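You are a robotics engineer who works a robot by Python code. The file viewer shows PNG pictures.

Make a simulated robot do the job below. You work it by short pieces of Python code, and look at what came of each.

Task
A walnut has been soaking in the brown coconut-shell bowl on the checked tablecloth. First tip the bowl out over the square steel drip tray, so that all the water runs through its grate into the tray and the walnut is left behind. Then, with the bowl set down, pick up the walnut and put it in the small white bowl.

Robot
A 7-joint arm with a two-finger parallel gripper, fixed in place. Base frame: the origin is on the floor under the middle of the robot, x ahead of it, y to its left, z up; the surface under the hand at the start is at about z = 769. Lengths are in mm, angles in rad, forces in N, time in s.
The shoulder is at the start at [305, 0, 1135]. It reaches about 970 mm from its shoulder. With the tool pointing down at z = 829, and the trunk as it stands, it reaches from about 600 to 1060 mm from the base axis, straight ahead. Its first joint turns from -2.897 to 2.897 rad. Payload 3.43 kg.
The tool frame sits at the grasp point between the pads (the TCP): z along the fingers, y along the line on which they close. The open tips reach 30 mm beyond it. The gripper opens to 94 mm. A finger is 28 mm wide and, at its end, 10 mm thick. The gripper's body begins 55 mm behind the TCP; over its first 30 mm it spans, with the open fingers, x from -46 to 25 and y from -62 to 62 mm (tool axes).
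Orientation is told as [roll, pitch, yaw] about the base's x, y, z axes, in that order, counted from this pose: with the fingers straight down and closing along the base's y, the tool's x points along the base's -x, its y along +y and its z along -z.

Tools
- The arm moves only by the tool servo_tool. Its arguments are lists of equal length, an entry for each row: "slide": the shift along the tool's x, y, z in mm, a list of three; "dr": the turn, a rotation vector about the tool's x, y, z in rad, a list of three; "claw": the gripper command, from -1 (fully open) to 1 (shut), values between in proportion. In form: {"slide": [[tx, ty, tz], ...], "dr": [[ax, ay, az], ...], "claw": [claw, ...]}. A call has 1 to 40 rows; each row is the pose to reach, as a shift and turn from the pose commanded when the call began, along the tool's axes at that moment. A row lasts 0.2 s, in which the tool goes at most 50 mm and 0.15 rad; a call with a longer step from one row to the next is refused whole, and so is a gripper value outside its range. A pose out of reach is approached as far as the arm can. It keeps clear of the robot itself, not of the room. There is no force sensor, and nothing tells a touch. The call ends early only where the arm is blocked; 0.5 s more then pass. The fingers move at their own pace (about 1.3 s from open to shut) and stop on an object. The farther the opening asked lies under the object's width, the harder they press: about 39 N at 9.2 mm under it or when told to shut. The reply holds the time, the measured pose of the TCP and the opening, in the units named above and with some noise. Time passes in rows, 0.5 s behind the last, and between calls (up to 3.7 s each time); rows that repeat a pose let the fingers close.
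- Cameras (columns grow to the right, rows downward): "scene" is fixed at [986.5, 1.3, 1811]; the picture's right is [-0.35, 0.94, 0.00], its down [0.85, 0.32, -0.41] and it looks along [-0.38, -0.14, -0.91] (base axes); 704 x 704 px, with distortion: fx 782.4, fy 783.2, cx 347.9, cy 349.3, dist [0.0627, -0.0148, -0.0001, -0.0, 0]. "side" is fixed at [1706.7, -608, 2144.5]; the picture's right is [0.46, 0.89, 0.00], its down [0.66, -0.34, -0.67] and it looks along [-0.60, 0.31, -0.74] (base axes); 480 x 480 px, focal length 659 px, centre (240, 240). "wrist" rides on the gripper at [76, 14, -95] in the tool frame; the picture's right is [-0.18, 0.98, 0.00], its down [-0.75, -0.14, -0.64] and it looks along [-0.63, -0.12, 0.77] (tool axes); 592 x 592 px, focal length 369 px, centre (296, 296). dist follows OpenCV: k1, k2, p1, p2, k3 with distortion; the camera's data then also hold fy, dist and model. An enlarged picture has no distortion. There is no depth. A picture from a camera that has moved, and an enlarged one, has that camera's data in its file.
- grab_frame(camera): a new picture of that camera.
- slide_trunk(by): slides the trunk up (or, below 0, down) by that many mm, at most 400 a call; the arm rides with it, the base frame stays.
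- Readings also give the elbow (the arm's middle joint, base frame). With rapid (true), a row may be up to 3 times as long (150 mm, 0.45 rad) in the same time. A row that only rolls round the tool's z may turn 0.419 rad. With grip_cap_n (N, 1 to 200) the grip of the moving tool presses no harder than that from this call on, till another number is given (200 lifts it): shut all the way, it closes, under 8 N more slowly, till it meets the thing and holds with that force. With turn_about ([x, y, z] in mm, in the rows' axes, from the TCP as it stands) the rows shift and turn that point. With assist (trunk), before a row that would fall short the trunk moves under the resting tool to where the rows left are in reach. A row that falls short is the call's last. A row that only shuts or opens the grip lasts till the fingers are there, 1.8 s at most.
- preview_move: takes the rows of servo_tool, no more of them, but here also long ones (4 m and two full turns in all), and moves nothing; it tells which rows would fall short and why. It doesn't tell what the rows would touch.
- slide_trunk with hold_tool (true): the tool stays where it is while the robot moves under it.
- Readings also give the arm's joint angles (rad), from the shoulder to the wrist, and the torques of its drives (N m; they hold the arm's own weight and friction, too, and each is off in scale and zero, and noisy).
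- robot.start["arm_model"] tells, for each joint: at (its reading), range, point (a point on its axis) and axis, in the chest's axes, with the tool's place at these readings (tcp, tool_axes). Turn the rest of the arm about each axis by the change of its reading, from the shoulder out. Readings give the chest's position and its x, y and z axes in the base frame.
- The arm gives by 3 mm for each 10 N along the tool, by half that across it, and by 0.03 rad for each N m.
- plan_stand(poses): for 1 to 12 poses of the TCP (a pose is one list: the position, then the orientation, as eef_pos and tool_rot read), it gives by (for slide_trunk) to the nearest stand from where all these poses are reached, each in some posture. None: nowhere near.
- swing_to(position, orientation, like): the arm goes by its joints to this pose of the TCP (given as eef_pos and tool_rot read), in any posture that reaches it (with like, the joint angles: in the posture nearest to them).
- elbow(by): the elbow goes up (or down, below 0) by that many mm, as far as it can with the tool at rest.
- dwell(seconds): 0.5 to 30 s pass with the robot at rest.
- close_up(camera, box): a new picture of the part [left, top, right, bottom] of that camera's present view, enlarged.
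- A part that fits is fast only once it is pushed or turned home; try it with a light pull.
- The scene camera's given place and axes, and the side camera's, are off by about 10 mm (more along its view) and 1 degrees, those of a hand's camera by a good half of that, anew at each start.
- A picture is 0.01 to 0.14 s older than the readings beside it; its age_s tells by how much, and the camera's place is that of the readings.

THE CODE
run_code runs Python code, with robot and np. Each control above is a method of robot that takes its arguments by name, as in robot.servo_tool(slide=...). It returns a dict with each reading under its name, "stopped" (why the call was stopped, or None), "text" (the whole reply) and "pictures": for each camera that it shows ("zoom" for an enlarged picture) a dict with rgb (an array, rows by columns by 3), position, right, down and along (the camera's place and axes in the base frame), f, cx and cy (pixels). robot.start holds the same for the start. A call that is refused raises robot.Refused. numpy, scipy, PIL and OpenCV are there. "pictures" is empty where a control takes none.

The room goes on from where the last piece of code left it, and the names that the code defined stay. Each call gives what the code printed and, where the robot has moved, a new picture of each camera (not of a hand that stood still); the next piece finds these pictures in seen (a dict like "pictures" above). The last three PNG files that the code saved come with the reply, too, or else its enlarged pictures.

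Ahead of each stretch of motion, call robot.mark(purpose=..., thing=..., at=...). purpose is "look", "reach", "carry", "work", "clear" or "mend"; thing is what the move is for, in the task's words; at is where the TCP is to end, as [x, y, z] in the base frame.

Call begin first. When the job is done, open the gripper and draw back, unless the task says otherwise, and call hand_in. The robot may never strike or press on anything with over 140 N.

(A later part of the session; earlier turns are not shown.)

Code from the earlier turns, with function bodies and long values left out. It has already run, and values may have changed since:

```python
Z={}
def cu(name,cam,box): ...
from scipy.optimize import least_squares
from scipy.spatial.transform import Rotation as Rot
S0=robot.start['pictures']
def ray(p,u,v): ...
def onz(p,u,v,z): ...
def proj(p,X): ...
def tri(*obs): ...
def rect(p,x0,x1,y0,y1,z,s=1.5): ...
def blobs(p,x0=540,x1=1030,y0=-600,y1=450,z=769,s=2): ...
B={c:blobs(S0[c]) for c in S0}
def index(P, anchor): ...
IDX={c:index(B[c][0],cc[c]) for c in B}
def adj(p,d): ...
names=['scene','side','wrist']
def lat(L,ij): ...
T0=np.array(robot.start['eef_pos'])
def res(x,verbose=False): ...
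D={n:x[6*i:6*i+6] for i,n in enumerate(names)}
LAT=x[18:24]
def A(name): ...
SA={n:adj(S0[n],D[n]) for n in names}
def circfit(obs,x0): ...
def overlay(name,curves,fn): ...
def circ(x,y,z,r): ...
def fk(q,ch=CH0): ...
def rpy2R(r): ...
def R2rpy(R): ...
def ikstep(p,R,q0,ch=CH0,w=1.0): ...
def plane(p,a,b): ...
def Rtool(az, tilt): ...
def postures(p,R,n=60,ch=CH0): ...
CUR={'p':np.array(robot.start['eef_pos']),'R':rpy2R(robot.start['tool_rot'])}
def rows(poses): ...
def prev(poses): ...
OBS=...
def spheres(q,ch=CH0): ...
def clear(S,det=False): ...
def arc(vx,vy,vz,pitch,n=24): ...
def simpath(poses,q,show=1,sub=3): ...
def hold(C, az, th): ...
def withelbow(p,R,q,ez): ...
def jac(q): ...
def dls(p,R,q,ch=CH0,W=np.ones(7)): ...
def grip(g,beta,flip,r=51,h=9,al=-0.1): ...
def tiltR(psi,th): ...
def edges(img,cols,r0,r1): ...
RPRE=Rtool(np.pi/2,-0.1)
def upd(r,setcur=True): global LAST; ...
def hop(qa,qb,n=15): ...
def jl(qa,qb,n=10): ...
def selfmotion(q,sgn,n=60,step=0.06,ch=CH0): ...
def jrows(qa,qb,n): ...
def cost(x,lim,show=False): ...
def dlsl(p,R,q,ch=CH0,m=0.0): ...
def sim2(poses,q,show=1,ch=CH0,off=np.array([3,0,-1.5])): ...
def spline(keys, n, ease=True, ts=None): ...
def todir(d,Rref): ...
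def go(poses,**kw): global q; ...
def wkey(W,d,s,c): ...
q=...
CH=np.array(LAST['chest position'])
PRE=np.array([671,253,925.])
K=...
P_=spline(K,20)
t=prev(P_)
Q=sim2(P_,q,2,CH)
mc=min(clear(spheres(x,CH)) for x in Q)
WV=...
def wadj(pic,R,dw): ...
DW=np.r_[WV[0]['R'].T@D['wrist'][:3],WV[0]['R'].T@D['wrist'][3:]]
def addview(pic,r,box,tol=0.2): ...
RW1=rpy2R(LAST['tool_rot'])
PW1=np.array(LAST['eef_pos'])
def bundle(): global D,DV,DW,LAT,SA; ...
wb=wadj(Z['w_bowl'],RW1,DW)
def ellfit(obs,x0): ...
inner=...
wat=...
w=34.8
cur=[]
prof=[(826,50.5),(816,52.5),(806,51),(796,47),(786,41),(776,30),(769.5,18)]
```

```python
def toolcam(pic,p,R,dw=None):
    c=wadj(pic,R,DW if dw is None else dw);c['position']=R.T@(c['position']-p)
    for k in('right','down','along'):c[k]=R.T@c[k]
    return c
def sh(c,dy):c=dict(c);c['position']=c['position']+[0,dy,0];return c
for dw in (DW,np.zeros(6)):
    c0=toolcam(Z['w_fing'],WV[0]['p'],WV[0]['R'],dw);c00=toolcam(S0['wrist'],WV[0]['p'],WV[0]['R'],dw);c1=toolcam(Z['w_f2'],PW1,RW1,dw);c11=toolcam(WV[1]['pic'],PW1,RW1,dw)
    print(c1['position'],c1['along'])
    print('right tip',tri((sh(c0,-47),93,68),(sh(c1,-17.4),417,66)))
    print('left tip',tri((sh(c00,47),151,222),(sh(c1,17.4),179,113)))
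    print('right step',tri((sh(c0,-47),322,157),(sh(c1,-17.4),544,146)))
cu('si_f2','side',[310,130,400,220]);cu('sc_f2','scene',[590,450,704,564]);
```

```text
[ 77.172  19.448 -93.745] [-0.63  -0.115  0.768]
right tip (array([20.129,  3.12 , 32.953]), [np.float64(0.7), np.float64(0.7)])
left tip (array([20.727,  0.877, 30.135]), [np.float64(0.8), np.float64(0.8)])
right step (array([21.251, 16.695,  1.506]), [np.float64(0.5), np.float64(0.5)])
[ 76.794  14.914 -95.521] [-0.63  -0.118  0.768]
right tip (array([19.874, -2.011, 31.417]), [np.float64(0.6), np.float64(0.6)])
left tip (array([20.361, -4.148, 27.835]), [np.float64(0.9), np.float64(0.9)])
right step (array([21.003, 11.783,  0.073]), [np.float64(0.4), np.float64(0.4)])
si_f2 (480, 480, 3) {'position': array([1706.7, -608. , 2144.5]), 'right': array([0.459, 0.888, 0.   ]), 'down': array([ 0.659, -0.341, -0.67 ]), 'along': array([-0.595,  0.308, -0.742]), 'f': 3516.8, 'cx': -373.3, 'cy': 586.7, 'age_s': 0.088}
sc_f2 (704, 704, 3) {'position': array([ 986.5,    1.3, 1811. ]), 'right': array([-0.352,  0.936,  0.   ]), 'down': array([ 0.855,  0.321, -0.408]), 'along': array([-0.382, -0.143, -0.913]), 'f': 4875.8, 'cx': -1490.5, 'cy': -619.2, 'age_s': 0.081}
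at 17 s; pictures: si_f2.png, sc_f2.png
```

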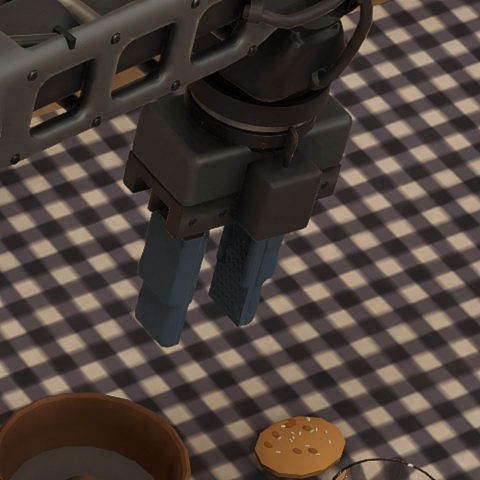

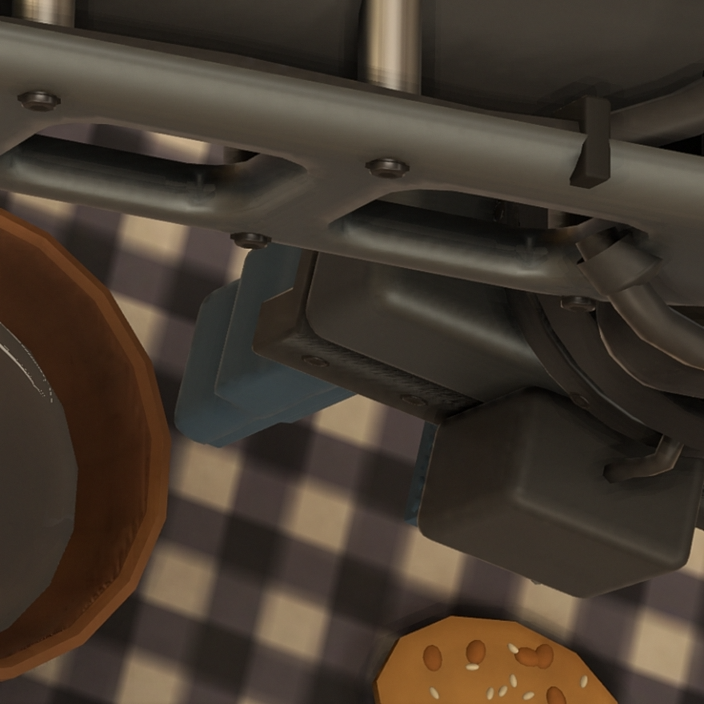

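```python
cu('w_b1','wrist',[40,380,140,480]);cu('w_b2','wrist',[350,300,550,500]);
R00=WV[0]['R']
Pa,Ra=np.array([967.1,-116.0,1284.8]),rpy2R([0.646,-1.094,-0.199]);Pb,Rb=np.array([997.8,-119.6,1312.1]),rpy2R([0.578,-1.134,-0.265])
EXTRA=[]
def bundle():
    global D,DW,LAT,SA,DV
    def res(x,verbose=False):
        Dd={'scene':x[0:6],'side':x[6:12]};dw=x[12:18];L=x[18:24];b=x[24:30];dv=x[30:].reshape(-1,6);r=[]
        for n in Dd:
            ij,ok=IDX[n];e=(proj(adj(S0[n],Dd[n]),lat(L,ij[ok]))-B[n][1][ok])
            if verbose:print(n,np.sqrt((e**2).mean()))
            r+=list(e.ravel()/1.5)+list(Dd[n][:3]/9)+list(Dd[n][3:]/0.012)
        r+=list(dw[:3]/5)+list(dw[3:]/0.008)
        for v,d in zip(WV,dv):
            e=proj(adj(wadj(v['pic'],v['R'],dw),d),lat(L,v['ij']))-v['uv'];r+=list(e.ravel()/1.5)+list(d[:3]/0.6)+list(d[3:]/0.002)
            if verbose:print('w',np.sqrt((e**2).mean()),d)
        r.append((L[5]-769)/1.5)
        bl=lambda y,s=-1:np.array([s*b[0],y,b[3]])
        sc=lambda p:adj(p,Dd['scene']);si=lambda p:adj(p,Dd['side'])
        c0=toolcam(Z['w_fing'],WV[0]['p'],R00,dw);c00=toolcam(S0['wrist'],WV[0]['p'],R00,dw);c1=toolcam(Z['w_f2'],PW1,RW1,dw)
        O=[(sc(Z['sc_fing']),T0+R00@bl(-b[1]),(108,266),3),(sc(Z['sc_fing']),T0+R00@bl(b[1]),(464,387),3),(sc(Z['sc_fing']),T0+R00@bl(b[2]),(381,360),3),
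           (si(Z['si_fing']),T0+R00@bl(-b[1]),(163,264),2),(si(Z['si_fing']),T0+R00@bl(b[1]),(356,197),2),(si(Z['si_fing']),T0+R00@bl(-b[2]),(208,249),2),
           (si(Z['si_f2']),PW1+RW1@bl(-b[1]),(192,222),2),(si(Z['si_f2']),PW1+RW1@bl(-b[2]),(222,215),2),(si(Z['si_f2']),PW1+RW1@bl(b[1]),(327,189),2),
           (sc(Z['sc_f2']),PW1+RW1@bl(-b[1]),(316,361),3),(sc(Z['sc_f2']),PW1+RW1@bl(-b[2]),(412,399),3),
           (sc(S0['scene']),Pa+Ra@bl(-b[1]),(107,521),2.5),(sc(S0['scene']),Pa+Ra@bl(b[1]),(217,514),2.5),(sc(S0['scene']),Pb+Rb@bl(-b[1]),(80,550),2.5),(sc(S0['scene']),Pb+Rb@bl(b[1]),(199,554),2.5),
           (c00,bl(-b[1],1),(92,431),5),(c00,bl(b[1],1),(521,382),5),(c00,bl(b[2],1),(383,398),5),
           (c0,np.array([b[4],47+b[5],30]),(93,68),4),(c1,np.array([b[4],17.4+b[5],30]),(417,66),4),(c00,np.array([b[4],-47-b[5],30]),(151,222),2),(c1,np.array([b[4],-17.4-b[5],30]),(179,113),4)]
        E=[]
        for cam,X,uv,sg in O:
            e=proj(cam,X)[0]-uv;E.append(e);r+=list(e/sg)
        r+=[(b[4]-14)/2.5,b[5]/1.5]
        if verbose:print(np.array(E).round(1).tolist(),b)
        return np.array(r)
    x=least_squares(res,np.r_[D['scene'],D['side'],DW,LAT,22,39.6,20,-64.7,14,0,np.zeros(6*len(WV))],loss='soft_l1',x_scale='jac').x;res(x,True)
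    D['scene'],D['side'],DW,LAT=x[:6],x[6:12],x[12:18],x[18:24];DV=x[30:].reshape(-1,6);print(x[:24].reshape(4,6))
    D['wrist']=np.r_[WV[0]['R']@DW[:3],WV[0]['R']@DW[3:]];SA={n:adj(S0[n],D[n]) for n in names}
bundle()
def refit():
    wb=adj(wadj(Z['w_bowl'],RW1,DW),DV[1]);cams=[wb,A('sc_bowl2'),A('si_bowl')]
    print(ellfit([(c,o[1]) for c,o in zip(cams,inner)],[671,196,826,48]));print(ellfit([(c,o[1]) for c,o in zip(cams,wat)],[671,196,826,48])[0])
refit()
```

```text
w_b1 (592, 592, 3) {'position': array([ 593.9,  277.4, 1019.1]), 'right': array([ 0.187,  0.977, -0.099]), 'down': array([ 0.753, -0.078,  0.654]), 'along': array([ 0.631, -0.197, -0.75 ]), 'f': 2184.6, 'cx': 1515.5, 'cy': -497.3, 'age_s': 0.088}
w_b2 (592, 592, 3) {'position': array([ 593.9,  277.4, 1019.1]), 'right': array([ 0.187,  0.977, -0.099]), 'down': array([ 0.753, -0.078,  0.654]), 'along': array([ 0.631, -0.197, -0.75 ]), 'f': 1092.3, 'cx': -159.8, 'cy': -11.8, 'age_s': 0.088}
scene 0.4120131611697324
side 0.18585251683800708
w 0.5159213062961896 [-0.023  0.245  0.253  0.001 -0.     0.002]
w 0.5472648890915087 [ 0.215 -0.172 -1.062 -0.001 -0.    -0.003]
[[1.8, -1.4], [-1.3, 0.9], [0.3, -0.6], [0.1, -1.6], [0.0, 0.8], [-0.4, -1.5], [-0.5, 1.3], [-0.3, 0.0], [-4.6, -1.4], [-2.2, 1.2], [0.3, 2.6], [0.7, 3.7], [3.4, -0.4], [-0.6, -0.0], [1.7, 2.4], [-84.4, 9.0], [-5.7, -0.1], [1.6, -1.1], [1.1, -4.2], [0.0, 6.4], [0.4, -3.2], [2.1, 2.5]] [ 23.023  39.005  21.233 -64.538  13.572   1.147]
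[[  -3.077   -1.074   14.279   -0.002    0.005    0.007]
 [  -9.126    0.305  -10.237    0.005   -0.       0.002]
 [  -6.468    2.571    0.083   -0.007   -0.001    0.004]
 [ 784.418 -130.66    -0.025   24.387   24.334  771.271]]
(array([678.532, 190.678, 828.946,  47.773,  -0.166,  -0.274]), array([ 0.4,  0.9,  1.4,  0.7,  0. ,  0.1,  0.1,  0.2, -0.2, -0.9, -0.8, -0.3, -0.7,  0.9, -0.3, -0.2,  0.1,  0.2,  0. , -0. ,  0.1,  0.2, -0.3, -0.6, -0.5,
       -0.1, -0.5, -2. , -1. , -0.7, -0.3, -0.1, -0.9, -0.1, -0.9, -1.8, -0.9, -0.5,  1.4,  1.3,  1.9,  2. ,  1.7,  0.9, -0.2,  0.1,  0.2]))
[678.514 190.553 798.841  41.837  -0.57   -0.322]
at 17 s; pictures: w_b1.png, w_b2.png
```

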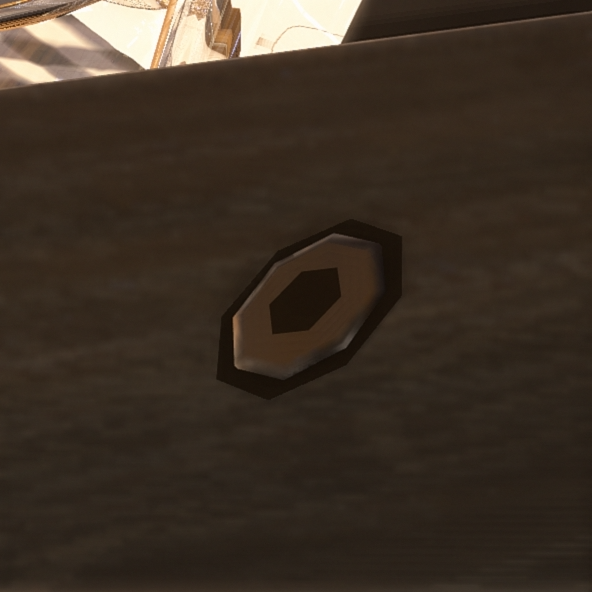

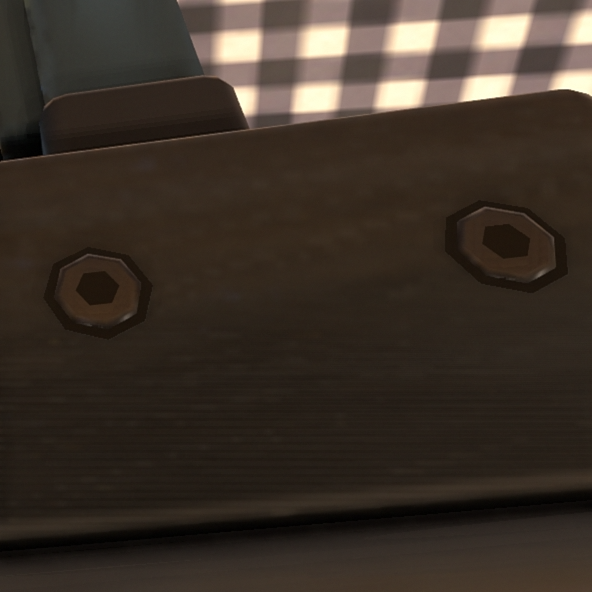

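```python
def bundle():
    global D,DW,LAT,SA,DV
    def res(x,verbose=False):
        Dd={'scene':x[0:6],'side':x[6:12]};dw=x[12:18];L=x[18:24];b=x[24:30];dv=x[30:].reshape(-1,6);r=[]
        for n in Dd:
            ij,ok=IDX[n];e=(proj(adj(S0[n],Dd[n]),lat(L,ij[ok]))-B[n][1][ok])
            if verbose:print(n,np.sqrt((e**2).mean()))
            r+=list(e.ravel()/1.5)+list(Dd[n][:3]/9)+list(Dd[n][3:]/0.012)
        r+=list(dw[:3]/5)+list(dw[3:]/0.008)
        for v,d in zip(WV,dv):
            e=proj(adj(wadj(v['pic'],v['R'],dw),d),lat(L,v['ij']))-v['uv'];r+=list(e.ravel()/1.5)+list(d[:3]/0.6)+list(d[3:]/0.002)
            if verbose:print('w',np.sqrt((e**2).mean()),d)
        r.append((L[5]-769)/1.5)
        bl=lambda y,s=-1:np.array([s*b[0],y,b[3]])
        sc=lambda p:adj(p,Dd['scene']);si=lambda p:adj(p,Dd['side'])
        c0=toolcam(Z['w_fing'],WV[0]['p'],R00,dw);c00=toolcam(S0['wrist'],WV[0]['p'],R00,dw);c1=toolcam(Z['w_f2'],PW1,RW1,dw)
        O=[(sc(Z['sc_fing']),T0+R00@bl(-b[1]),(108,266),3),(sc(Z['sc_fing']),T0+R00@bl(b[1]),(464,387),3),(sc(Z['sc_fing']),T0+R00@bl(b[2]),(381,360),3),
           (si(Z['si_fing']),T0+R00@bl(-b[1]),(163,264),2),(si(Z['si_fing']),T0+R00@bl(b[1]),(356,197),2),(si(Z['si_fing']),T0+R00@bl(-b[2]),(208,249),2),
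           (si(Z['si_f2']),PW1+RW1@bl(-b[1]),(192,222),2),(si(Z['si_f2']),PW1+RW1@bl(-b[2]),(222,215),2),(si(Z['si_f2']),PW1+RW1@bl(b[1]),(327,189),2),
           (sc(Z['sc_f2']),PW1+RW1@bl(-b[1]),(316,361),3),(sc(Z['sc_f2']),PW1+RW1@bl(-b[2]),(412,399),3),
           (sc(S0['scene']),Pa+Ra@bl(-b[1]),(107,521),2.5),(sc(S0['scene']),Pa+Ra@bl(b[1]),(217,514),2.5),(sc(S0['scene']),Pb+Rb@bl(-b[1]),(80,550),2.5),(sc(S0['scene']),Pb+Rb@bl(b[1]),(199,554),2.5),
           (c00,bl(-b[2],1),(92,431),3),(c00,bl(b[1],1),(521,381.5),3),(c00,bl(b[2],1),(383,397.5),3),
           (c0,np.array([b[4],47+b[5],30]),(93,68),4),(c1,np.array([b[4],17.4+b[5],30]),(417,66),4),(c00,np.array([b[4],-47-b[5],30]),(151,222),2),(c1,np.array([b[4],-17.4-b[5],30]),(179,113),4)]
        E=[]
        for cam,X,uv,sg in O:
            e=proj(cam,X)[0]-uv;E.append(e);r+=list(e/sg)
        r+=[(b[4]-14)/2.5,b[5]/1.5]
        if verbose:print(np.array(E).round(1).tolist(),b)
        return np.array(r)
    x=least_squares(res,np.r_[D['scene'],D['side'],DW,LAT,22,39.6,20,-64.7,14,0,np.zeros(6*len(WV))],loss='soft_l1',x_scale='jac').x;res(x,True)
    D['scene'],D['side'],DW,LAT=x[:6],x[6:12],x[12:18],x[18:24];DV=x[30:].reshape(-1,6);print(x[:24].reshape(4,6))
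    D['wrist']=np.r_[WV[0]['R']@DW[:3],WV[0]['R']@DW[3:]];SA={n:adj(S0[n],D[n]) for n in names}
bundle();refit()
def tray():
    c=[tri((A('sc_tray'),180,100),(A('si_tray'),46,226)),tri((A('sc_tray'),608,128),(A('si_tray'),243,77),(A('w_tray'),340,77)),tri((A('sc_tray'),546,616),(A('si_tray'),431,243),(A('w_tray'),534,381)),tri((A('sc_tray'),86,581),(A('si_tray'),230,405),(A('w_tray'),254,495))]
    c=np.array([x[0] for x in c]);print(c,c.mean(0));return c
TCN=tray()
wb=adj(wadj(Z['w_bowl'],RW1,DW),DV[1])
# outer silhouette: fit a sphere to the tangent rays
sil=[(wb,[(222,47),(310,46),(395,73),(460,125),(505,185)]),(A('si_bowl'),[(190,328),(235,344),(275,342),(315,322),(345,288)])]
def fs(x):
    return [np.linalg.norm(np.cross(np.array([678.4,190.7,x[0]])-ray(c,*p)[0],ray(c,*p)[1]))-x[1] for c,P in sil for p in P]
s=least_squares(fs,[822,52]);print(s.x,s.fun.round(1))
outer=[(wb,[(43,243),(62,160),(103,104),(175,480+0*1)][:3]+[(535,385),(518,440),(478,492),(130,440),(72,365)]),(A('sc_bowl2'),[(122,355),(165,212),(222,160),(340,128),(470,178),(558,285),(579,365),(565,440)])]
print(circfit(outer,[678,190,827,52]))
```

```text
scene 0.3972395449301541
side 0.20638227651523133
w 0.520112555623945 [-0.095  0.342  0.557  0.001 -0.     0.003]
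w 0.5408438402620064 [ 0.197 -0.077 -0.586  0.    -0.    -0.003]
[[0.7, -1.3], [-1.8, 1.2], [0.5, 0.0], [0.4, -1.7], [0.3, 0.6], [-0.5, -1.5], [-0.4, 0.8], [-0.5, -0.4], [-4.6, -1.9], [-1.0, 1.7], [0.5, 2.8], [0.4, 2.6], [3.4, -1.6], [-0.9, -1.2], [1.8, 1.2], [0.8, -0.6], [0.3, 0.3], [1.1, -0.2], [-0.4, -2.7], [-3.2, 8.0], [-1.3, -2.4], [-0.7, 4.1]] [ 24.366  39.003  21.41  -64.952  12.83    0.963]
[[  -2.716   -2.071   14.02    -0.001    0.004    0.006]
 [  -9.565    0.033   -8.741    0.005   -0.002    0.002]
 [  -7.614    3.166    1.398   -0.006   -0.001    0.005]
 [ 785.479 -130.45    -0.025   24.384   24.333  770.499]]
(array([679.643, 191.025, 828.388,  47.769,  -0.183,  -0.272]), array([ 0.3,  0.8,  1.3,  0.7,  0. ,  0.1,  0.1,  0.2, -0.2, -0.9, -0.8, -0.3, -0.7,  0.8, -0.3, -0.3,  0.2,  0.3,  0.1,  0.1,  0.1,  0.2, -0.3, -0.6, -0.6,
       -0.2, -0.6, -2. , -1. , -0.7, -0.3, -0.1, -0.8,  0.1, -0.9, -1.8, -0.9, -0.4,  1.5,  1.4,  2. ,  2. ,  1.7,  0.9, -0.2,  0. ,  0.1]))
[679.634 190.905 798.315  41.808  -0.604  -0.305]
[[ 814.698 -380.342  782.837]
 [ 776.562 -253.513  784.781]
 [ 914.243 -211.668  785.6  ]
 [ 952.565 -339.971  785.679]] [ 864.517 -296.373  784.724]
[816.815  50.489] [-0.3 -0.7 -0.4 -0.7 -0.4 -1.  -0.1  0.8  1.1  1.8]
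(array([680.299, 190.55 , 827.299,  52.306]), np.float64(1.2700068748240483))
at 17 s; pictures: none, as the robot has not moved
```

```python
OBS.update({'carafe':(719,61,53,932),'tall':(831,255,34,911),'left':(818,-434,34,911),'t1':(864,-52,34,884),'t2':(865,20,34,884),'t3':(866,90,34,884),'t4':(868,161,34,884),'white':(674,-194,49,803)})
CH=np.array(LAST['chest position'])
BC=np.array([679.7,191.0,829.]);RG=Rtool(np.pi/2,-0.15);PG=np.array([679.7,241.7,837.])
claw=lambda w:1-w/47
K=[(CUR['p'],CUR['R'],0.25),(PG-RG[:,2]*45,RG,claw(27)),(PG,RG,claw(27))]
P_=spline(K,10);t=prev(P_);Q=sim2(P_,q,3,CH)
if 'every row' in t:
    robot.mark(purpose='reach',thing='brown coconut-shell bowl',at=PG.tolist())
    go(P_);print(clear(spheres(q,CH),True))
    cu('w_g','wrist',[60,60,460,460]);cu('si_g','side',[285,160,375,250])
```

```text
every row is in reach
1 [669. 253. 922.] [ 0.3   1.65 -1.65  2.07  1.62 -1.57  1.77] e 0.0 [ 701.  -81. 1163.] carafe 102
4 [676. 250. 897.] [ 0.28  1.63 -1.7   2.04  1.59 -1.57  1.75] e 0.1 [ 702.  -75. 1152.] carafe 90
7 [677. 246. 863.] [ 0.28  1.59 -1.76  2.03  1.52 -1.54  1.75] e 0.0 [ 703.  -76. 1132.] carafe 77
10 [677. 242. 838.] [ 0.29  1.55 -1.81  2.03  1.48 -1.52  1.75] e 0.0 [ 702.  -78. 1118.] carafe 71
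{'stopped': None, 't': 19.8, 'eef_pos': [680.9, 242.0, 838.5], 'tool_rot': [-0.15, 0.001, -0.003], 'width': 27.2, 'joint angles': [0.29, 1.564, -1.806, 2.023, 1.485, -1.51, 1.745], 'elbow': [703.1, -78.6, 1121.3], 'chest position': [306.7, 0.3, 1131.1]}
err [1.2 0.3 1.5] [ 0.     0.001 -0.003]
{'carafe': np.float64(69.52220404233185), 'tall': np.float64(75.3846962250514), 'left': np.float64(320.1917235977158), 't1': np.float64(191.6315370016951), 't2': np.float64(180.08119974818203), 't3': np.float64(155.8931803363669), 't4': np.float64(126.02027421870324), 'white': np.float64(246.87651254203752), 'coco': np.float64(470.80183025582767), 'table': np.float64(42.49566610965462)}
w_g (592, 592, 3) {'position': array([604.8, 270.2, 931.1]), 'right': array([ 0.186,  0.971, -0.148]), 'down': array([ 0.753, -0.045,  0.656]), 'along': array([ 0.63 , -0.234, -0.74 ]), 'f': 546.2, 'cx': 349.3, 'cy': 349.3, 'age_s': 0.082}
si_g (480, 480, 3) {'position': array([1706.7, -608. , 2144.5]), 'right': array([0.459, 0.888, 0.   ]), 'down': array([ 0.659, -0.341, -0.67 ]), 'along': array([-0.595,  0.308, -0.742]), 'f': 3516.8, 'cx': -240.0, 'cy': 426.7, 'age_s': 0.081}
at 20 s; pictures: scene, wrist, side, w_g.png, si_g.png
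```

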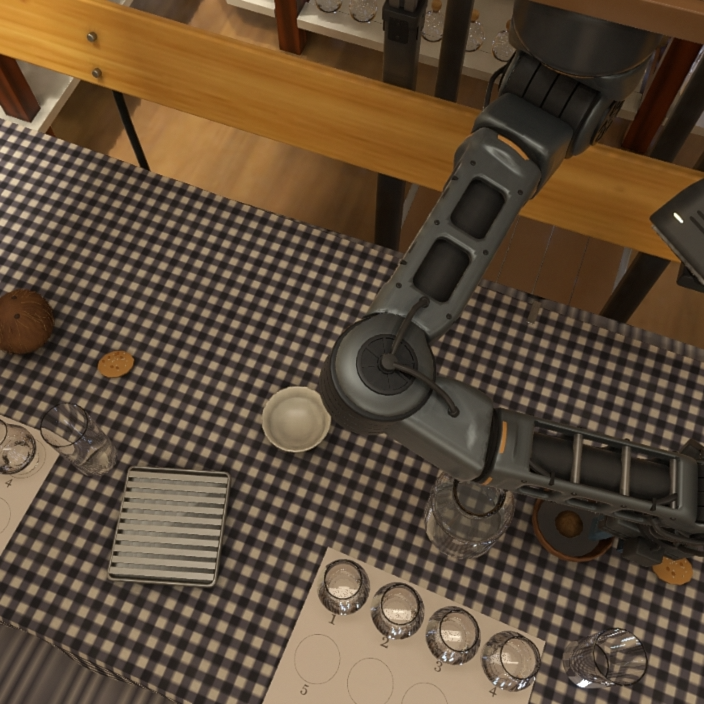

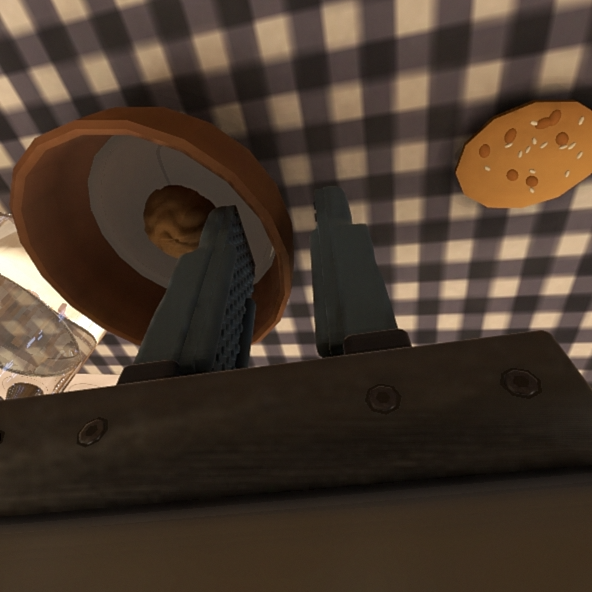

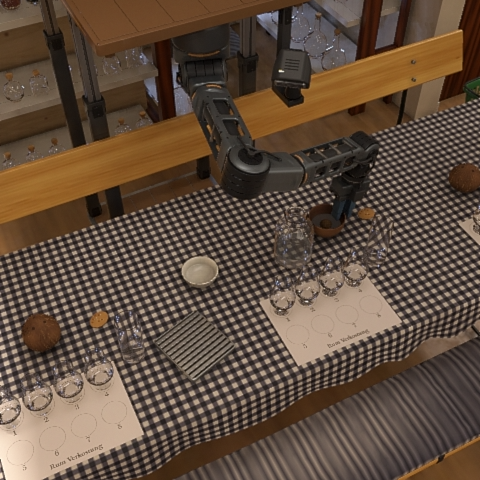

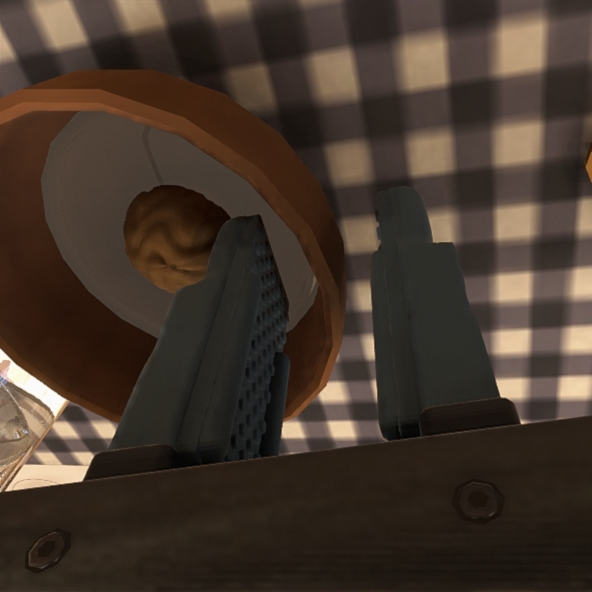

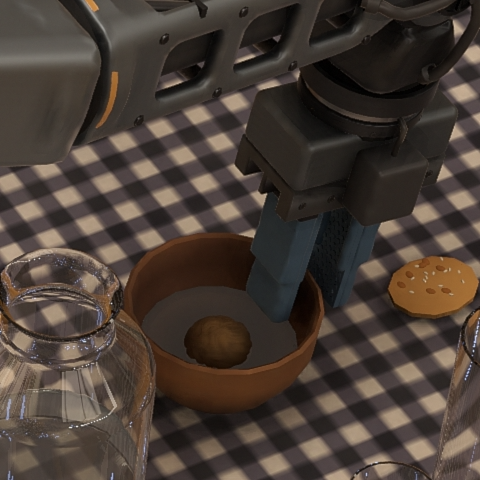

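```python
PW2,RW2=np.array(LAST['eef_pos']),rpy2R(LAST['tool_rot']);WG0=seen['wrist']
cu('w_g0','wrist',[0,80,310,390])
addview(seen['wrist'],LAST,(570,820,100,420))
wp=wadj(Z['w_g0'],RW2,DW)
overlay(wp,[circ(679.7,191,828.4,47.8),circ(679.7,191,827.3,52),circ(679.7,191,798.3,41.8)],'o1.png')
```

```text
w_g0 (592, 592, 3) {'position': array([604.8, 270.2, 931.1]), 'right': array([ 0.186,  0.971, -0.148]), 'down': array([ 0.753, -0.045,  0.656]), 'along': array([ 0.63 , -0.234, -0.74 ]), 'f': 704.7, 'cx': 565.3, 'cy': 412.5, 'age_s': 0.082}
n 14 16 median off [1.118 0.092]
at 20 s; pictures: w_g0.png, o1.png
```

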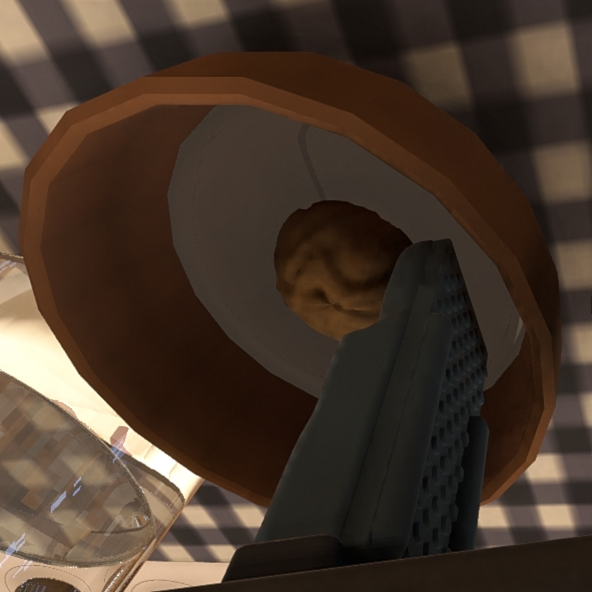

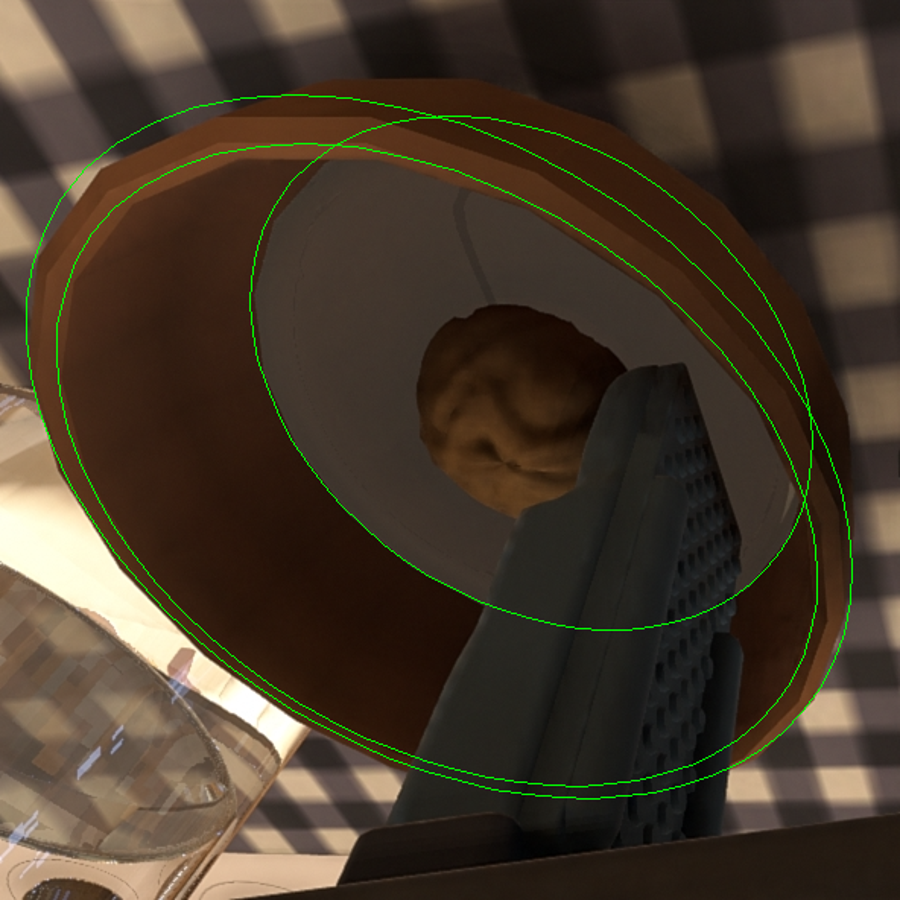

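```python
robot.mark(purpose='reach',thing='brown coconut-shell bowl',at=PG.tolist())
go([(PG,RG,c) for c in (0.62,0.76,0.88,1.0,1.0)])
cu('w_g1','wrist',[0,80,310,390]);print(LAST['joint torques'])
PW3,RW3=np.array(LAST['eef_pos']),rpy2R(LAST['tool_rot'])
overlay(wadj(Z['w_g1'],RW3,DW),[circ(679.7,191,828.4,47.8),circ(679.7,191,827.3,52),circ(679.7,191,798.3,41.8)],'o1.png')
```

```text
{'stopped': None, 't': 21.1, 'eef_pos': [680.4, 242.4, 839.0], 'tool_rot': [-0.158, 0.001, -0.005], 'width': 9.1, 'joint angles': [0.283, 1.566, -1.806, 2.018, 1.491, -1.518, 1.747], 'elbow': [701.3, -75.6, 1122.4], 'chest position': [306.7, 0.2, 1131.1]}
err [0.7 0.7 2. ] [-0.008  0.001 -0.005]
w_g1 (592, 592, 3) {'position': array([604.3, 270.3, 930.6]), 'right': array([ 0.187,  0.97 , -0.157]), 'down': array([ 0.755, -0.04 ,  0.654]), 'along': array([ 0.628, -0.241, -0.74 ]), 'f': 704.7, 'cx': 565.3, 'cy': 412.5, 'age_s': 0.095}
[-0.92, 20.16, 9.7, 0.76, 0.25, 0.21, -0.07]
at 21 s; pictures: scene, wrist, side, w_g1.png, o1.png
```

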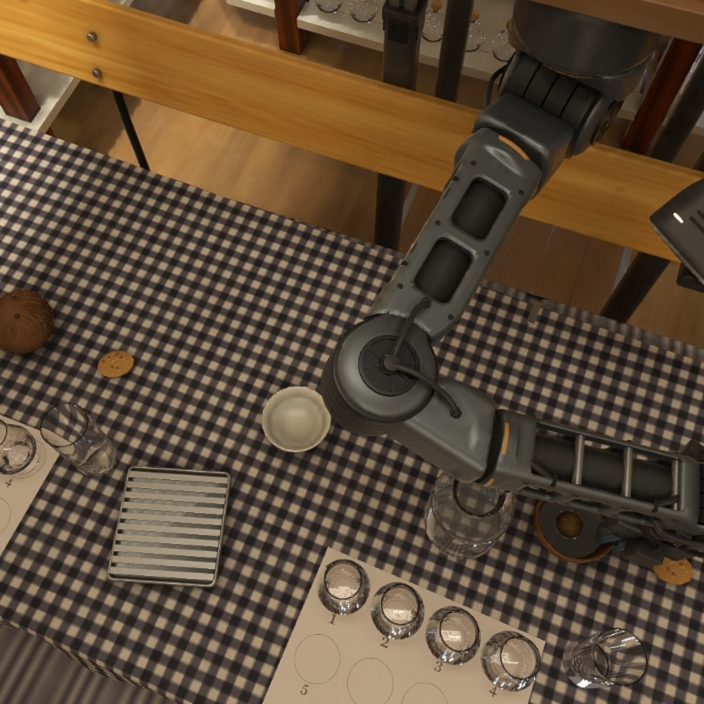

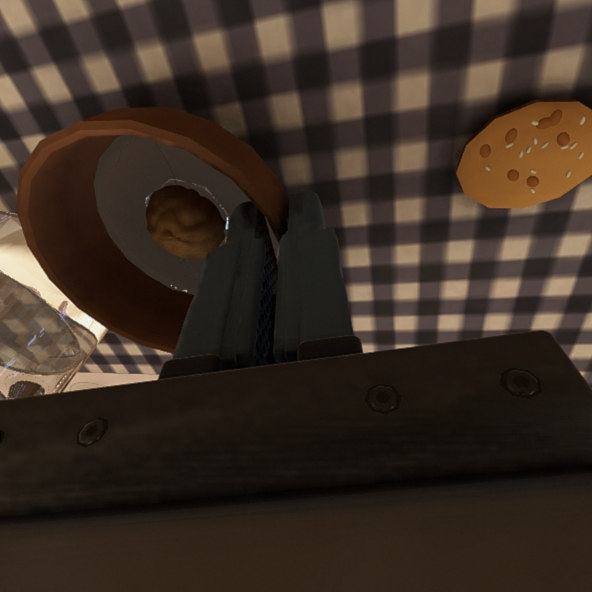

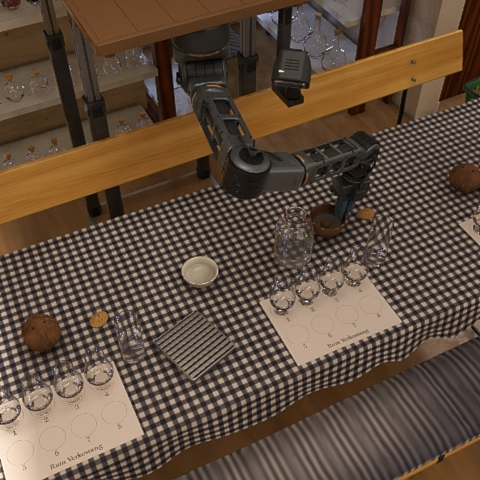

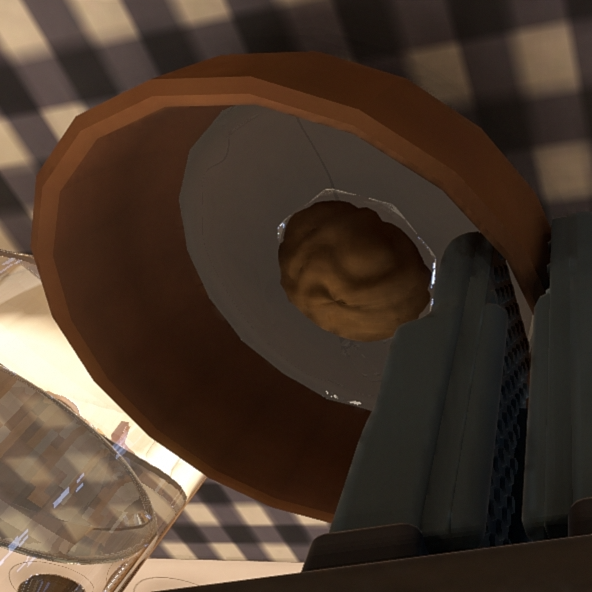

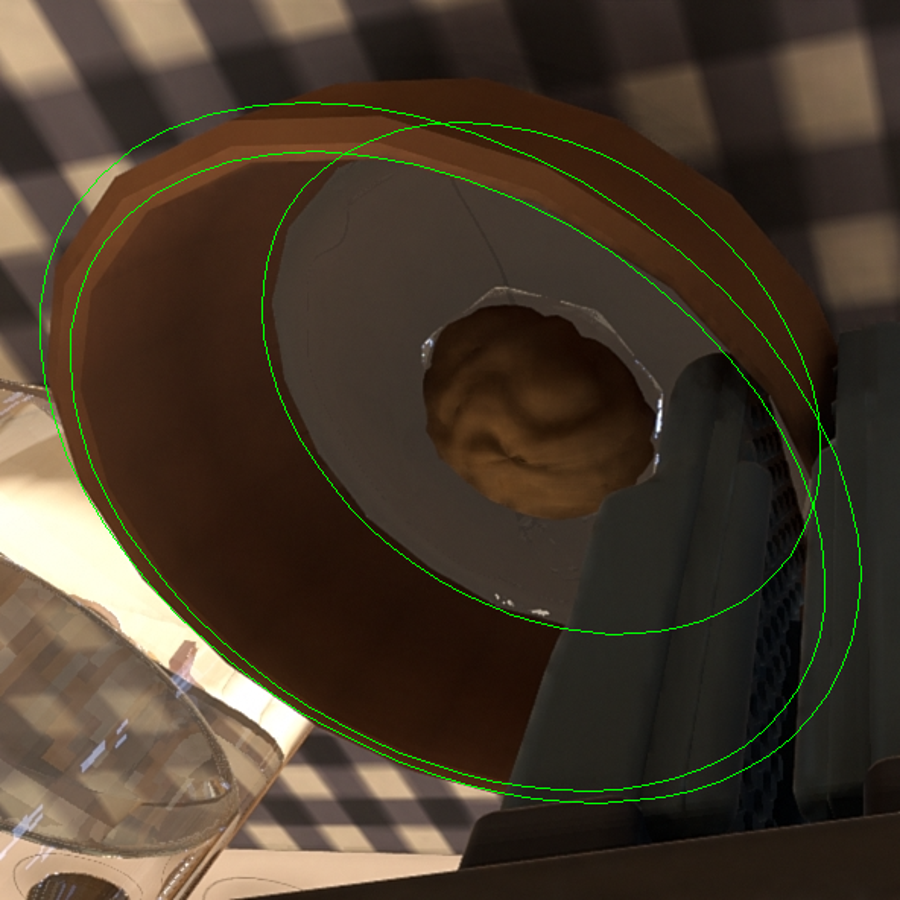

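```python
TC=TCN.mean(0);TC[2]=785.
BH={'c':RG.T@(BC-PG),'R':RG.T.copy()}   # bowl frame in the tool frame (bowl z up, grip on its +y side)
def tcp(Cb,Rb):
    R=Rb@BH['R'].T;return np.array(Cb)-R@BH['c'],R
Rz=lambda a:Rot.from_rotvec([0,0,a]).as_matrix()
def bowlR(psi,gam,th): return tiltR(psi,th)@Rz((psi+gam-np.pi/2+np.pi)%(2*np.pi)-np.pi)
def plan(psi,gam,tr,ez=None,show=0,thm=1.85):
    ch=CH+[0,0,tr];d=np.array([np.cos(psi),np.sin(psi),0]);PC=TC+[0,0,58]-12*d
    qq=q.copy()
    K=[(*tcp(BC+[0,0,tr],np.eye(3)),1),(*tcp(BC+[0,-5,200],np.eye(3)),1),(*tcp([760,-60,1030],Rz(-0.6)),1),(*tcp(PC+[-10,20,80],bowlR(psi,gam,0)),1),(*tcp(PC+[0,0,25],bowlR(psi,gam,0.1)),1)]
    Q1=sim2(spline(K,12,False),qq,show,ch);qq=Q1[-1]
    if ez:
        SM=selfmotion(qq,1,14,0.1,ch);e=np.array([fk(x,ch)[2][3][2] for x in SM]);qq=SM[np.argmin(np.abs(e-e[0]-ez))]
    Q=sim2([(*tcp(PC,bowlR(psi,gam,th)),1) for th in np.arange(0.25,thm+0.01,0.1)],qq,show,ch)
    S=[spheres(x,ch) for x in Q];cl=[clear(s[:-1],True) for s in S]
    return [np.degrees(psi),np.degrees(gam),tr,ez or 0,S[0][5,2],min(s[5,2] for s in S),min(c['table'] for c in cl),min(c['left'] for c in cl),min(c['white'] for c in cl),Q[:,5].min(),Q[:,5].max(),Q[:,6].max(),np.abs(np.diff(Q,axis=0)).max()]
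print('psi gam trunk ez E0 Emin table left white j6min j6max j7max step')
for tr in (0,120):
  for ez in (0,80):
    for psi,gam in ((197,180),(197,205),(185,180),(185,200),(170,180),(170,160),(155,180)):
        print(np.round(plan(np.radians(psi),np.radians(gam),tr,ez),2).tolist())
```

```text
psi gam trunk ez E0 Emin table left white j6min j6max j7max step
[197.0, 180.0, 0.0, 0.0, 1104.69, 805.73, -43.27, 39.91, 66.13, -1.37, -0.46, 1.54, 0.21]
[197.0, 205.0, 0.0, 0.0, 1102.83, 801.68, -47.32, 54.15, 25.41, -1.37, -0.18, 1.26, 0.48]
[185.0, 180.0, 0.0, 0.0, 1109.16, 875.06, 26.06, 54.56, 38.58, -1.36, 0.09, 1.91, 0.14]
[185.0, 200.0, 0.0, 0.0, 1108.6, 836.58, -12.42, 66.08, 16.14, -1.36, -0.01, 1.72, 0.13]
[170.0, 180.0, 0.0, 0.0, 1115.05, 803.48, -45.52, 67.67, 6.77, -1.35, -0.21, 2.51, 0.15]
[170.0, 160.0, 0.0, 0.0, 1114.52, 811.78, -37.22, 46.05, 16.1, -1.32, -0.11, 2.72, 0.14]
[155.0, 180.0, 0.0, 0.0, 1121.26, 826.8, -22.2, 69.73, -4.85, -1.34, -0.66, 3.0, 0.18]
[197.0, 180.0, 0.0, 80.0, 1195.37, 816.2, -32.8, 39.91, 66.4, -1.07, -0.11, 1.53, 0.23]
[197.0, 205.0, 0.0, 80.0, 1191.97, 924.73, 30.28, 54.16, 25.4, -1.07, 0.28, 1.57, 0.13]
[185.0, 180.0, 0.0, 80.0, 1208.31, 863.41, 14.41, 54.56, 38.58, -1.02, 0.07, 2.5, 0.39]
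[185.0, 200.0, 0.0, 80.0, 1205.05, 837.35, -11.65, 66.08, 16.14, -1.04, -0.01, 2.24, 0.25]
[170.0, 180.0, 0.0, 80.0, 1211.52, 834.84, -14.16, 67.65, 6.78, -1.01, -0.28, 3.0, 0.4]
[170.0, 160.0, 0.0, 80.0, 1217.21, 818.17, -30.83, 46.05, 16.11, -0.96, -0.11, 3.0, 0.61]
[155.0, 180.0, 0.0, 80.0, 1224.67, 826.8, -22.2, 69.73, -4.85, -1.0, -0.38, 3.0, 0.44]
[197.0, 180.0, 120.0, 0.0, 1170.24, 900.87, 36.33, 39.91, 65.91, -1.19, -0.39, 1.49, 0.24]
[197.0, 205.0, 120.0, 0.0, 1173.69, 1057.73, 30.29, 54.16, 25.4, -1.17, 0.69, 1.25, 0.21]
[185.0, 180.0, 120.0, 0.0, 1172.69, 972.94, 36.33, 54.56, 38.58, -1.18, 0.37, 1.91, 0.14]
[185.0, 200.0, 120.0, 0.0, 1175.69, 930.35, 32.89, 66.08, 16.14, -1.17, 0.27, 1.75, 0.14]
[170.0, 180.0, 120.0, 0.0, 1176.21, 880.72, 24.02, 67.67, 6.77, -1.17, 0.11, 2.52, 0.16]
[170.0, 160.0, 120.0, 0.0, 1173.22, 897.17, 32.88, 46.05, 16.1, -1.16, 0.18, 2.7, 0.16]
[155.0, 180.0, 120.0, 0.0, 1180.14, 855.54, 5.36, 69.73, -2.8, -1.17, -0.03, 3.0, 0.48]
[197.0, 180.0, 120.0, 80.0, 1264.14, 904.41, 36.33, 39.91, 66.4, -0.84, -0.04, 1.41, 0.24]
[197.0, 205.0, 120.0, 80.0, 1261.97, 995.83, 30.28, 54.16, 25.4, -0.84, 0.51, 1.71, 0.22]
[185.0, 180.0, 120.0, 80.0, 1271.42, 941.8, 36.33, 54.56, 38.58, -0.81, 0.32, 2.47, 0.61]
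[185.0, 200.0, 120.0, 80.0, 1267.94, 909.23, 32.88, 66.08, 16.14, -0.83, 0.26, 2.33, 0.39]
[170.0, 180.0, 120.0, 80.0, 1278.27, 871.22, 16.9, 67.66, 6.8, -0.78, 0.16, 3.0, 0.47]
[170.0, 160.0, 120.0, 80.0, 1277.62, 890.44, 29.68, 46.05, 16.1, -0.76, 0.19, 3.0, 0.59]
[155.0, 180.0, 120.0, 80.0, 1282.02, 855.54, 5.36, 69.73, -2.8, -0.9, -0.03, 3.0, 0.48]
at 21 s; pictures: none, as the robot has not moved
```

```python
print('psi gam trunk ez E0 Emin table left white j6min j6max j7max step')
for tr in (160,200):
    for psi,gam in ((197,180),(197,190),(190,180),(190,190),(185,180),(180,180)):
        print(np.round(plan(np.radians(psi),np.radians(gam),tr,0),2).tolist())
plan(np.radians(190),np.radians(180),200,0,2);
```

```text
psi gam trunk ez E0 Emin table left white j6min j6max j7max step
[197.0, 180.0, 160.0, 0.0, 1190.62, 938.04, 36.33, 39.91, 66.4, -1.13, -0.38, 1.46, 0.25]
[197.0, 190.0, 160.0, 0.0, 1192.75, 932.77, 35.84, 45.76, 50.24, -1.12, -0.26, 1.37, 0.34]
[190.0, 180.0, 160.0, 0.0, 1191.63, 1071.34, 36.33, 49.0, 52.78, -1.13, 0.7, 1.68, 0.18]
[190.0, 190.0, 160.0, 0.0, 1193.74, 1034.67, 35.84, 54.86, 41.2, -1.12, 0.57, 1.62, 0.14]
[185.0, 180.0, 160.0, 0.0, 1192.44, 1005.59, 36.33, 54.56, 38.58, -1.12, 0.47, 1.9, 0.14]
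[180.0, 180.0, 160.0, 0.0, 1193.31, 962.21, 36.33, 59.66, 25.55, -1.12, 0.34, 2.12, 0.14]
[197.0, 180.0, 200.0, 0.0, 1209.9, 978.27, 36.33, 39.91, 66.4, -1.08, -0.38, 1.42, 0.24]
[197.0, 190.0, 200.0, 0.0, 1212.56, 972.36, 35.84, 45.76, 50.24, -1.06, -0.26, 1.34, 0.32]
[190.0, 180.0, 200.0, 0.0, 1210.55, 1099.09, 36.33, 49.0, 52.78, -1.07, 0.8, 1.67, 0.18]
[190.0, 190.0, 200.0, 0.0, 1213.12, 1064.77, 35.84, 54.86, 41.2, -1.06, 0.67, 1.6, 0.14]
[185.0, 180.0, 200.0, 0.0, 1211.1, 1038.99, 36.33, 54.56, 38.58, -1.07, 0.58, 1.89, 0.15]
[180.0, 180.0, 200.0, 0.0, 1211.72, 996.79, 36.33, 59.66, 25.55, -1.07, 0.44, 2.12, 0.15]
1 [ 683.  182. 1039.] [ 0.44  1.58 -1.83  2.11  1.46 -1.49  1.72] e 0.0 [ 686. -136. 1326.] carafe 158
3 [ 727.   81. 1039.] [ 0.68  1.6  -1.84  2.08  1.48 -1.47  1.68] e 0.0 [ 643. -223. 1335.] carafe 142
5 [ 781.   -9. 1039.] [ 0.83  1.61 -1.84  1.92  1.53 -1.46  1.67] e 0.0 [ 605. -271. 1338.] carafe 146
7 [ 829. -104. 1027.] [ 0.92  1.58 -1.85  1.69  1.56 -1.44  1.66] e 0.0 [ 580. -297. 1328.] carafe 174
9 [ 877. -195.  989.] [ 0.91  1.51 -1.86  1.34  1.59 -1.42  1.65] e 0.0 [ 581. -294. 1297.] t1 167
11 [ 913. -265.  933.] [ 0.81  1.4  -1.87  0.91  1.6  -1.38  1.52] e 0.0 [ 604. -261. 1253.] left 141
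12 [ 922. -286.  883.] [ 0.81  1.31 -1.86  0.79  1.57 -1.24  1.42] e 0.0 [ 600. -253. 1221.] left 97
1 [ 920. -286.  865.] [ 0.91  1.29 -1.87  0.95  1.51 -1.07  1.48] e 0.0 [ 570. -280. 1211.] left 81
3 [ 915. -287.  874.] [ 1.06  1.28 -1.87  1.16  1.41 -0.89  1.57] e 0.0 [ 524. -316. 1209.] left 71
5 [ 908. -288.  882.] [ 1.19  1.25 -1.87  1.31  1.29 -0.71  1.63] e 0.0 [ 480. -338. 1197.] left 62
7 [ 900. -290.  888.] [ 1.31  1.19 -1.87  1.41  1.17 -0.54  1.65] e 0.0 [ 437. -348. 1175.] left 55
9 [ 891. -291.  892.] [ 1.41  1.12 -1.87  1.46  1.1  -0.36  1.61] e 0.0 [ 398. -347. 1147.] left 50
11 [ 882. -293.  895.] [ 1.48  1.08 -1.93  1.46  1.15 -0.1   1.51] e 0.0 [ 374. -345. 1134.] left 49
13 [ 872. -295.  896.] [ 1.48  1.12 -2.07  1.42  1.17  0.24  1.54] e 0.0 [ 373. -349. 1141.] left 50
15 [ 862. -296.  894.] [ 1.47  1.08 -2.13  1.34  1.08  0.53  1.61] e 0.0 [ 373. -340. 1125.] left 51
17 [ 852. -298.  891.] [ 1.44  1.   -2.14  1.2   1.    0.8   1.67] e 0.0 [ 380. -321. 1099.] table 36
at 21 s; pictures: none, as the robot has not moved
```

```python
robot.mark(purpose='carry',thing='brown coconut-shell bowl',at=(PG+[0,0,195]).tolist())
r=robot.slide_trunk(by=195);q=upd(r,False);print(r['text'])
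CUR['p']=PG+[0,0,195];CH=np.array(r['chest position'])
PW4,RW4=np.array(r['eef_pos']),rpy2R(r['tool_rot'])
cu('w_g2','wrist',[0,80,310,390]);cu('si_g2','side',[290,105,390,205]);
```

```text
{'stopped': None, 't': 23.9, 'eef_pos': [681.0, 242.2, 1033.0], 'tool_rot': [-0.151, 0.003, -0.003], 'width': 9.1, 'joint angles': [0.288, 1.559, -1.806, 2.018, 1.485, -1.513, 1.744], 'elbow': [704.4, -76.8, 1315.9], 'chest position': [307.4, 0.1, 1328.4]}
t: 23.9
eef_pos: [681.0, 242.2, 1033.0]
tool_rot: [-0.151, 0.003, -0.003]
width: 9.1
joint angles: [0.288, 1.559, -1.806, 2.018, 1.485, -1.513, 1.744]
joint torques: [-0.71, 19.18, 9.76, 0.53, 0.17, -0.23, -0.07]
elbow: [704.4, -76.8, 1315.9]
trunk travel left (down, up): [-443.0, 47.0]
chest position: [307.4, 0.1, 1328.4]
chest axes: [[1.0, 0.0, -0.0016], [0.0, 1.0, -0.0003], [0.0016, 0.0003, 1.0]]
w_g2 (592, 592, 3) {'position': array([ 604.8,  270.2, 1125.9]), 'right': array([ 0.187,  0.971, -0.152]), 'down': array([ 0.757, -0.044,  0.652]), 'along': array([ 0.626, -0.237, -0.743]), 'f': 704.7, 'cx': 565.3, 'cy': 412.5, 'age_s': 0.067}
si_g2 (480, 480, 3) {'position': array([1706.7, -608. , 2144.5]), 'right': array([0.459, 0.888, 0.   ]), 'down': array([ 0.659, -0.341, -0.67 ]), 'along': array([-0.595,  0.308, -0.742]), 'f': 3165.1, 'cx': -240.0, 'cy': 648.0, 'age_s': 0.067}
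at 24 s; pictures: scene, wrist, side, w_g2.png, si_g2.png
```

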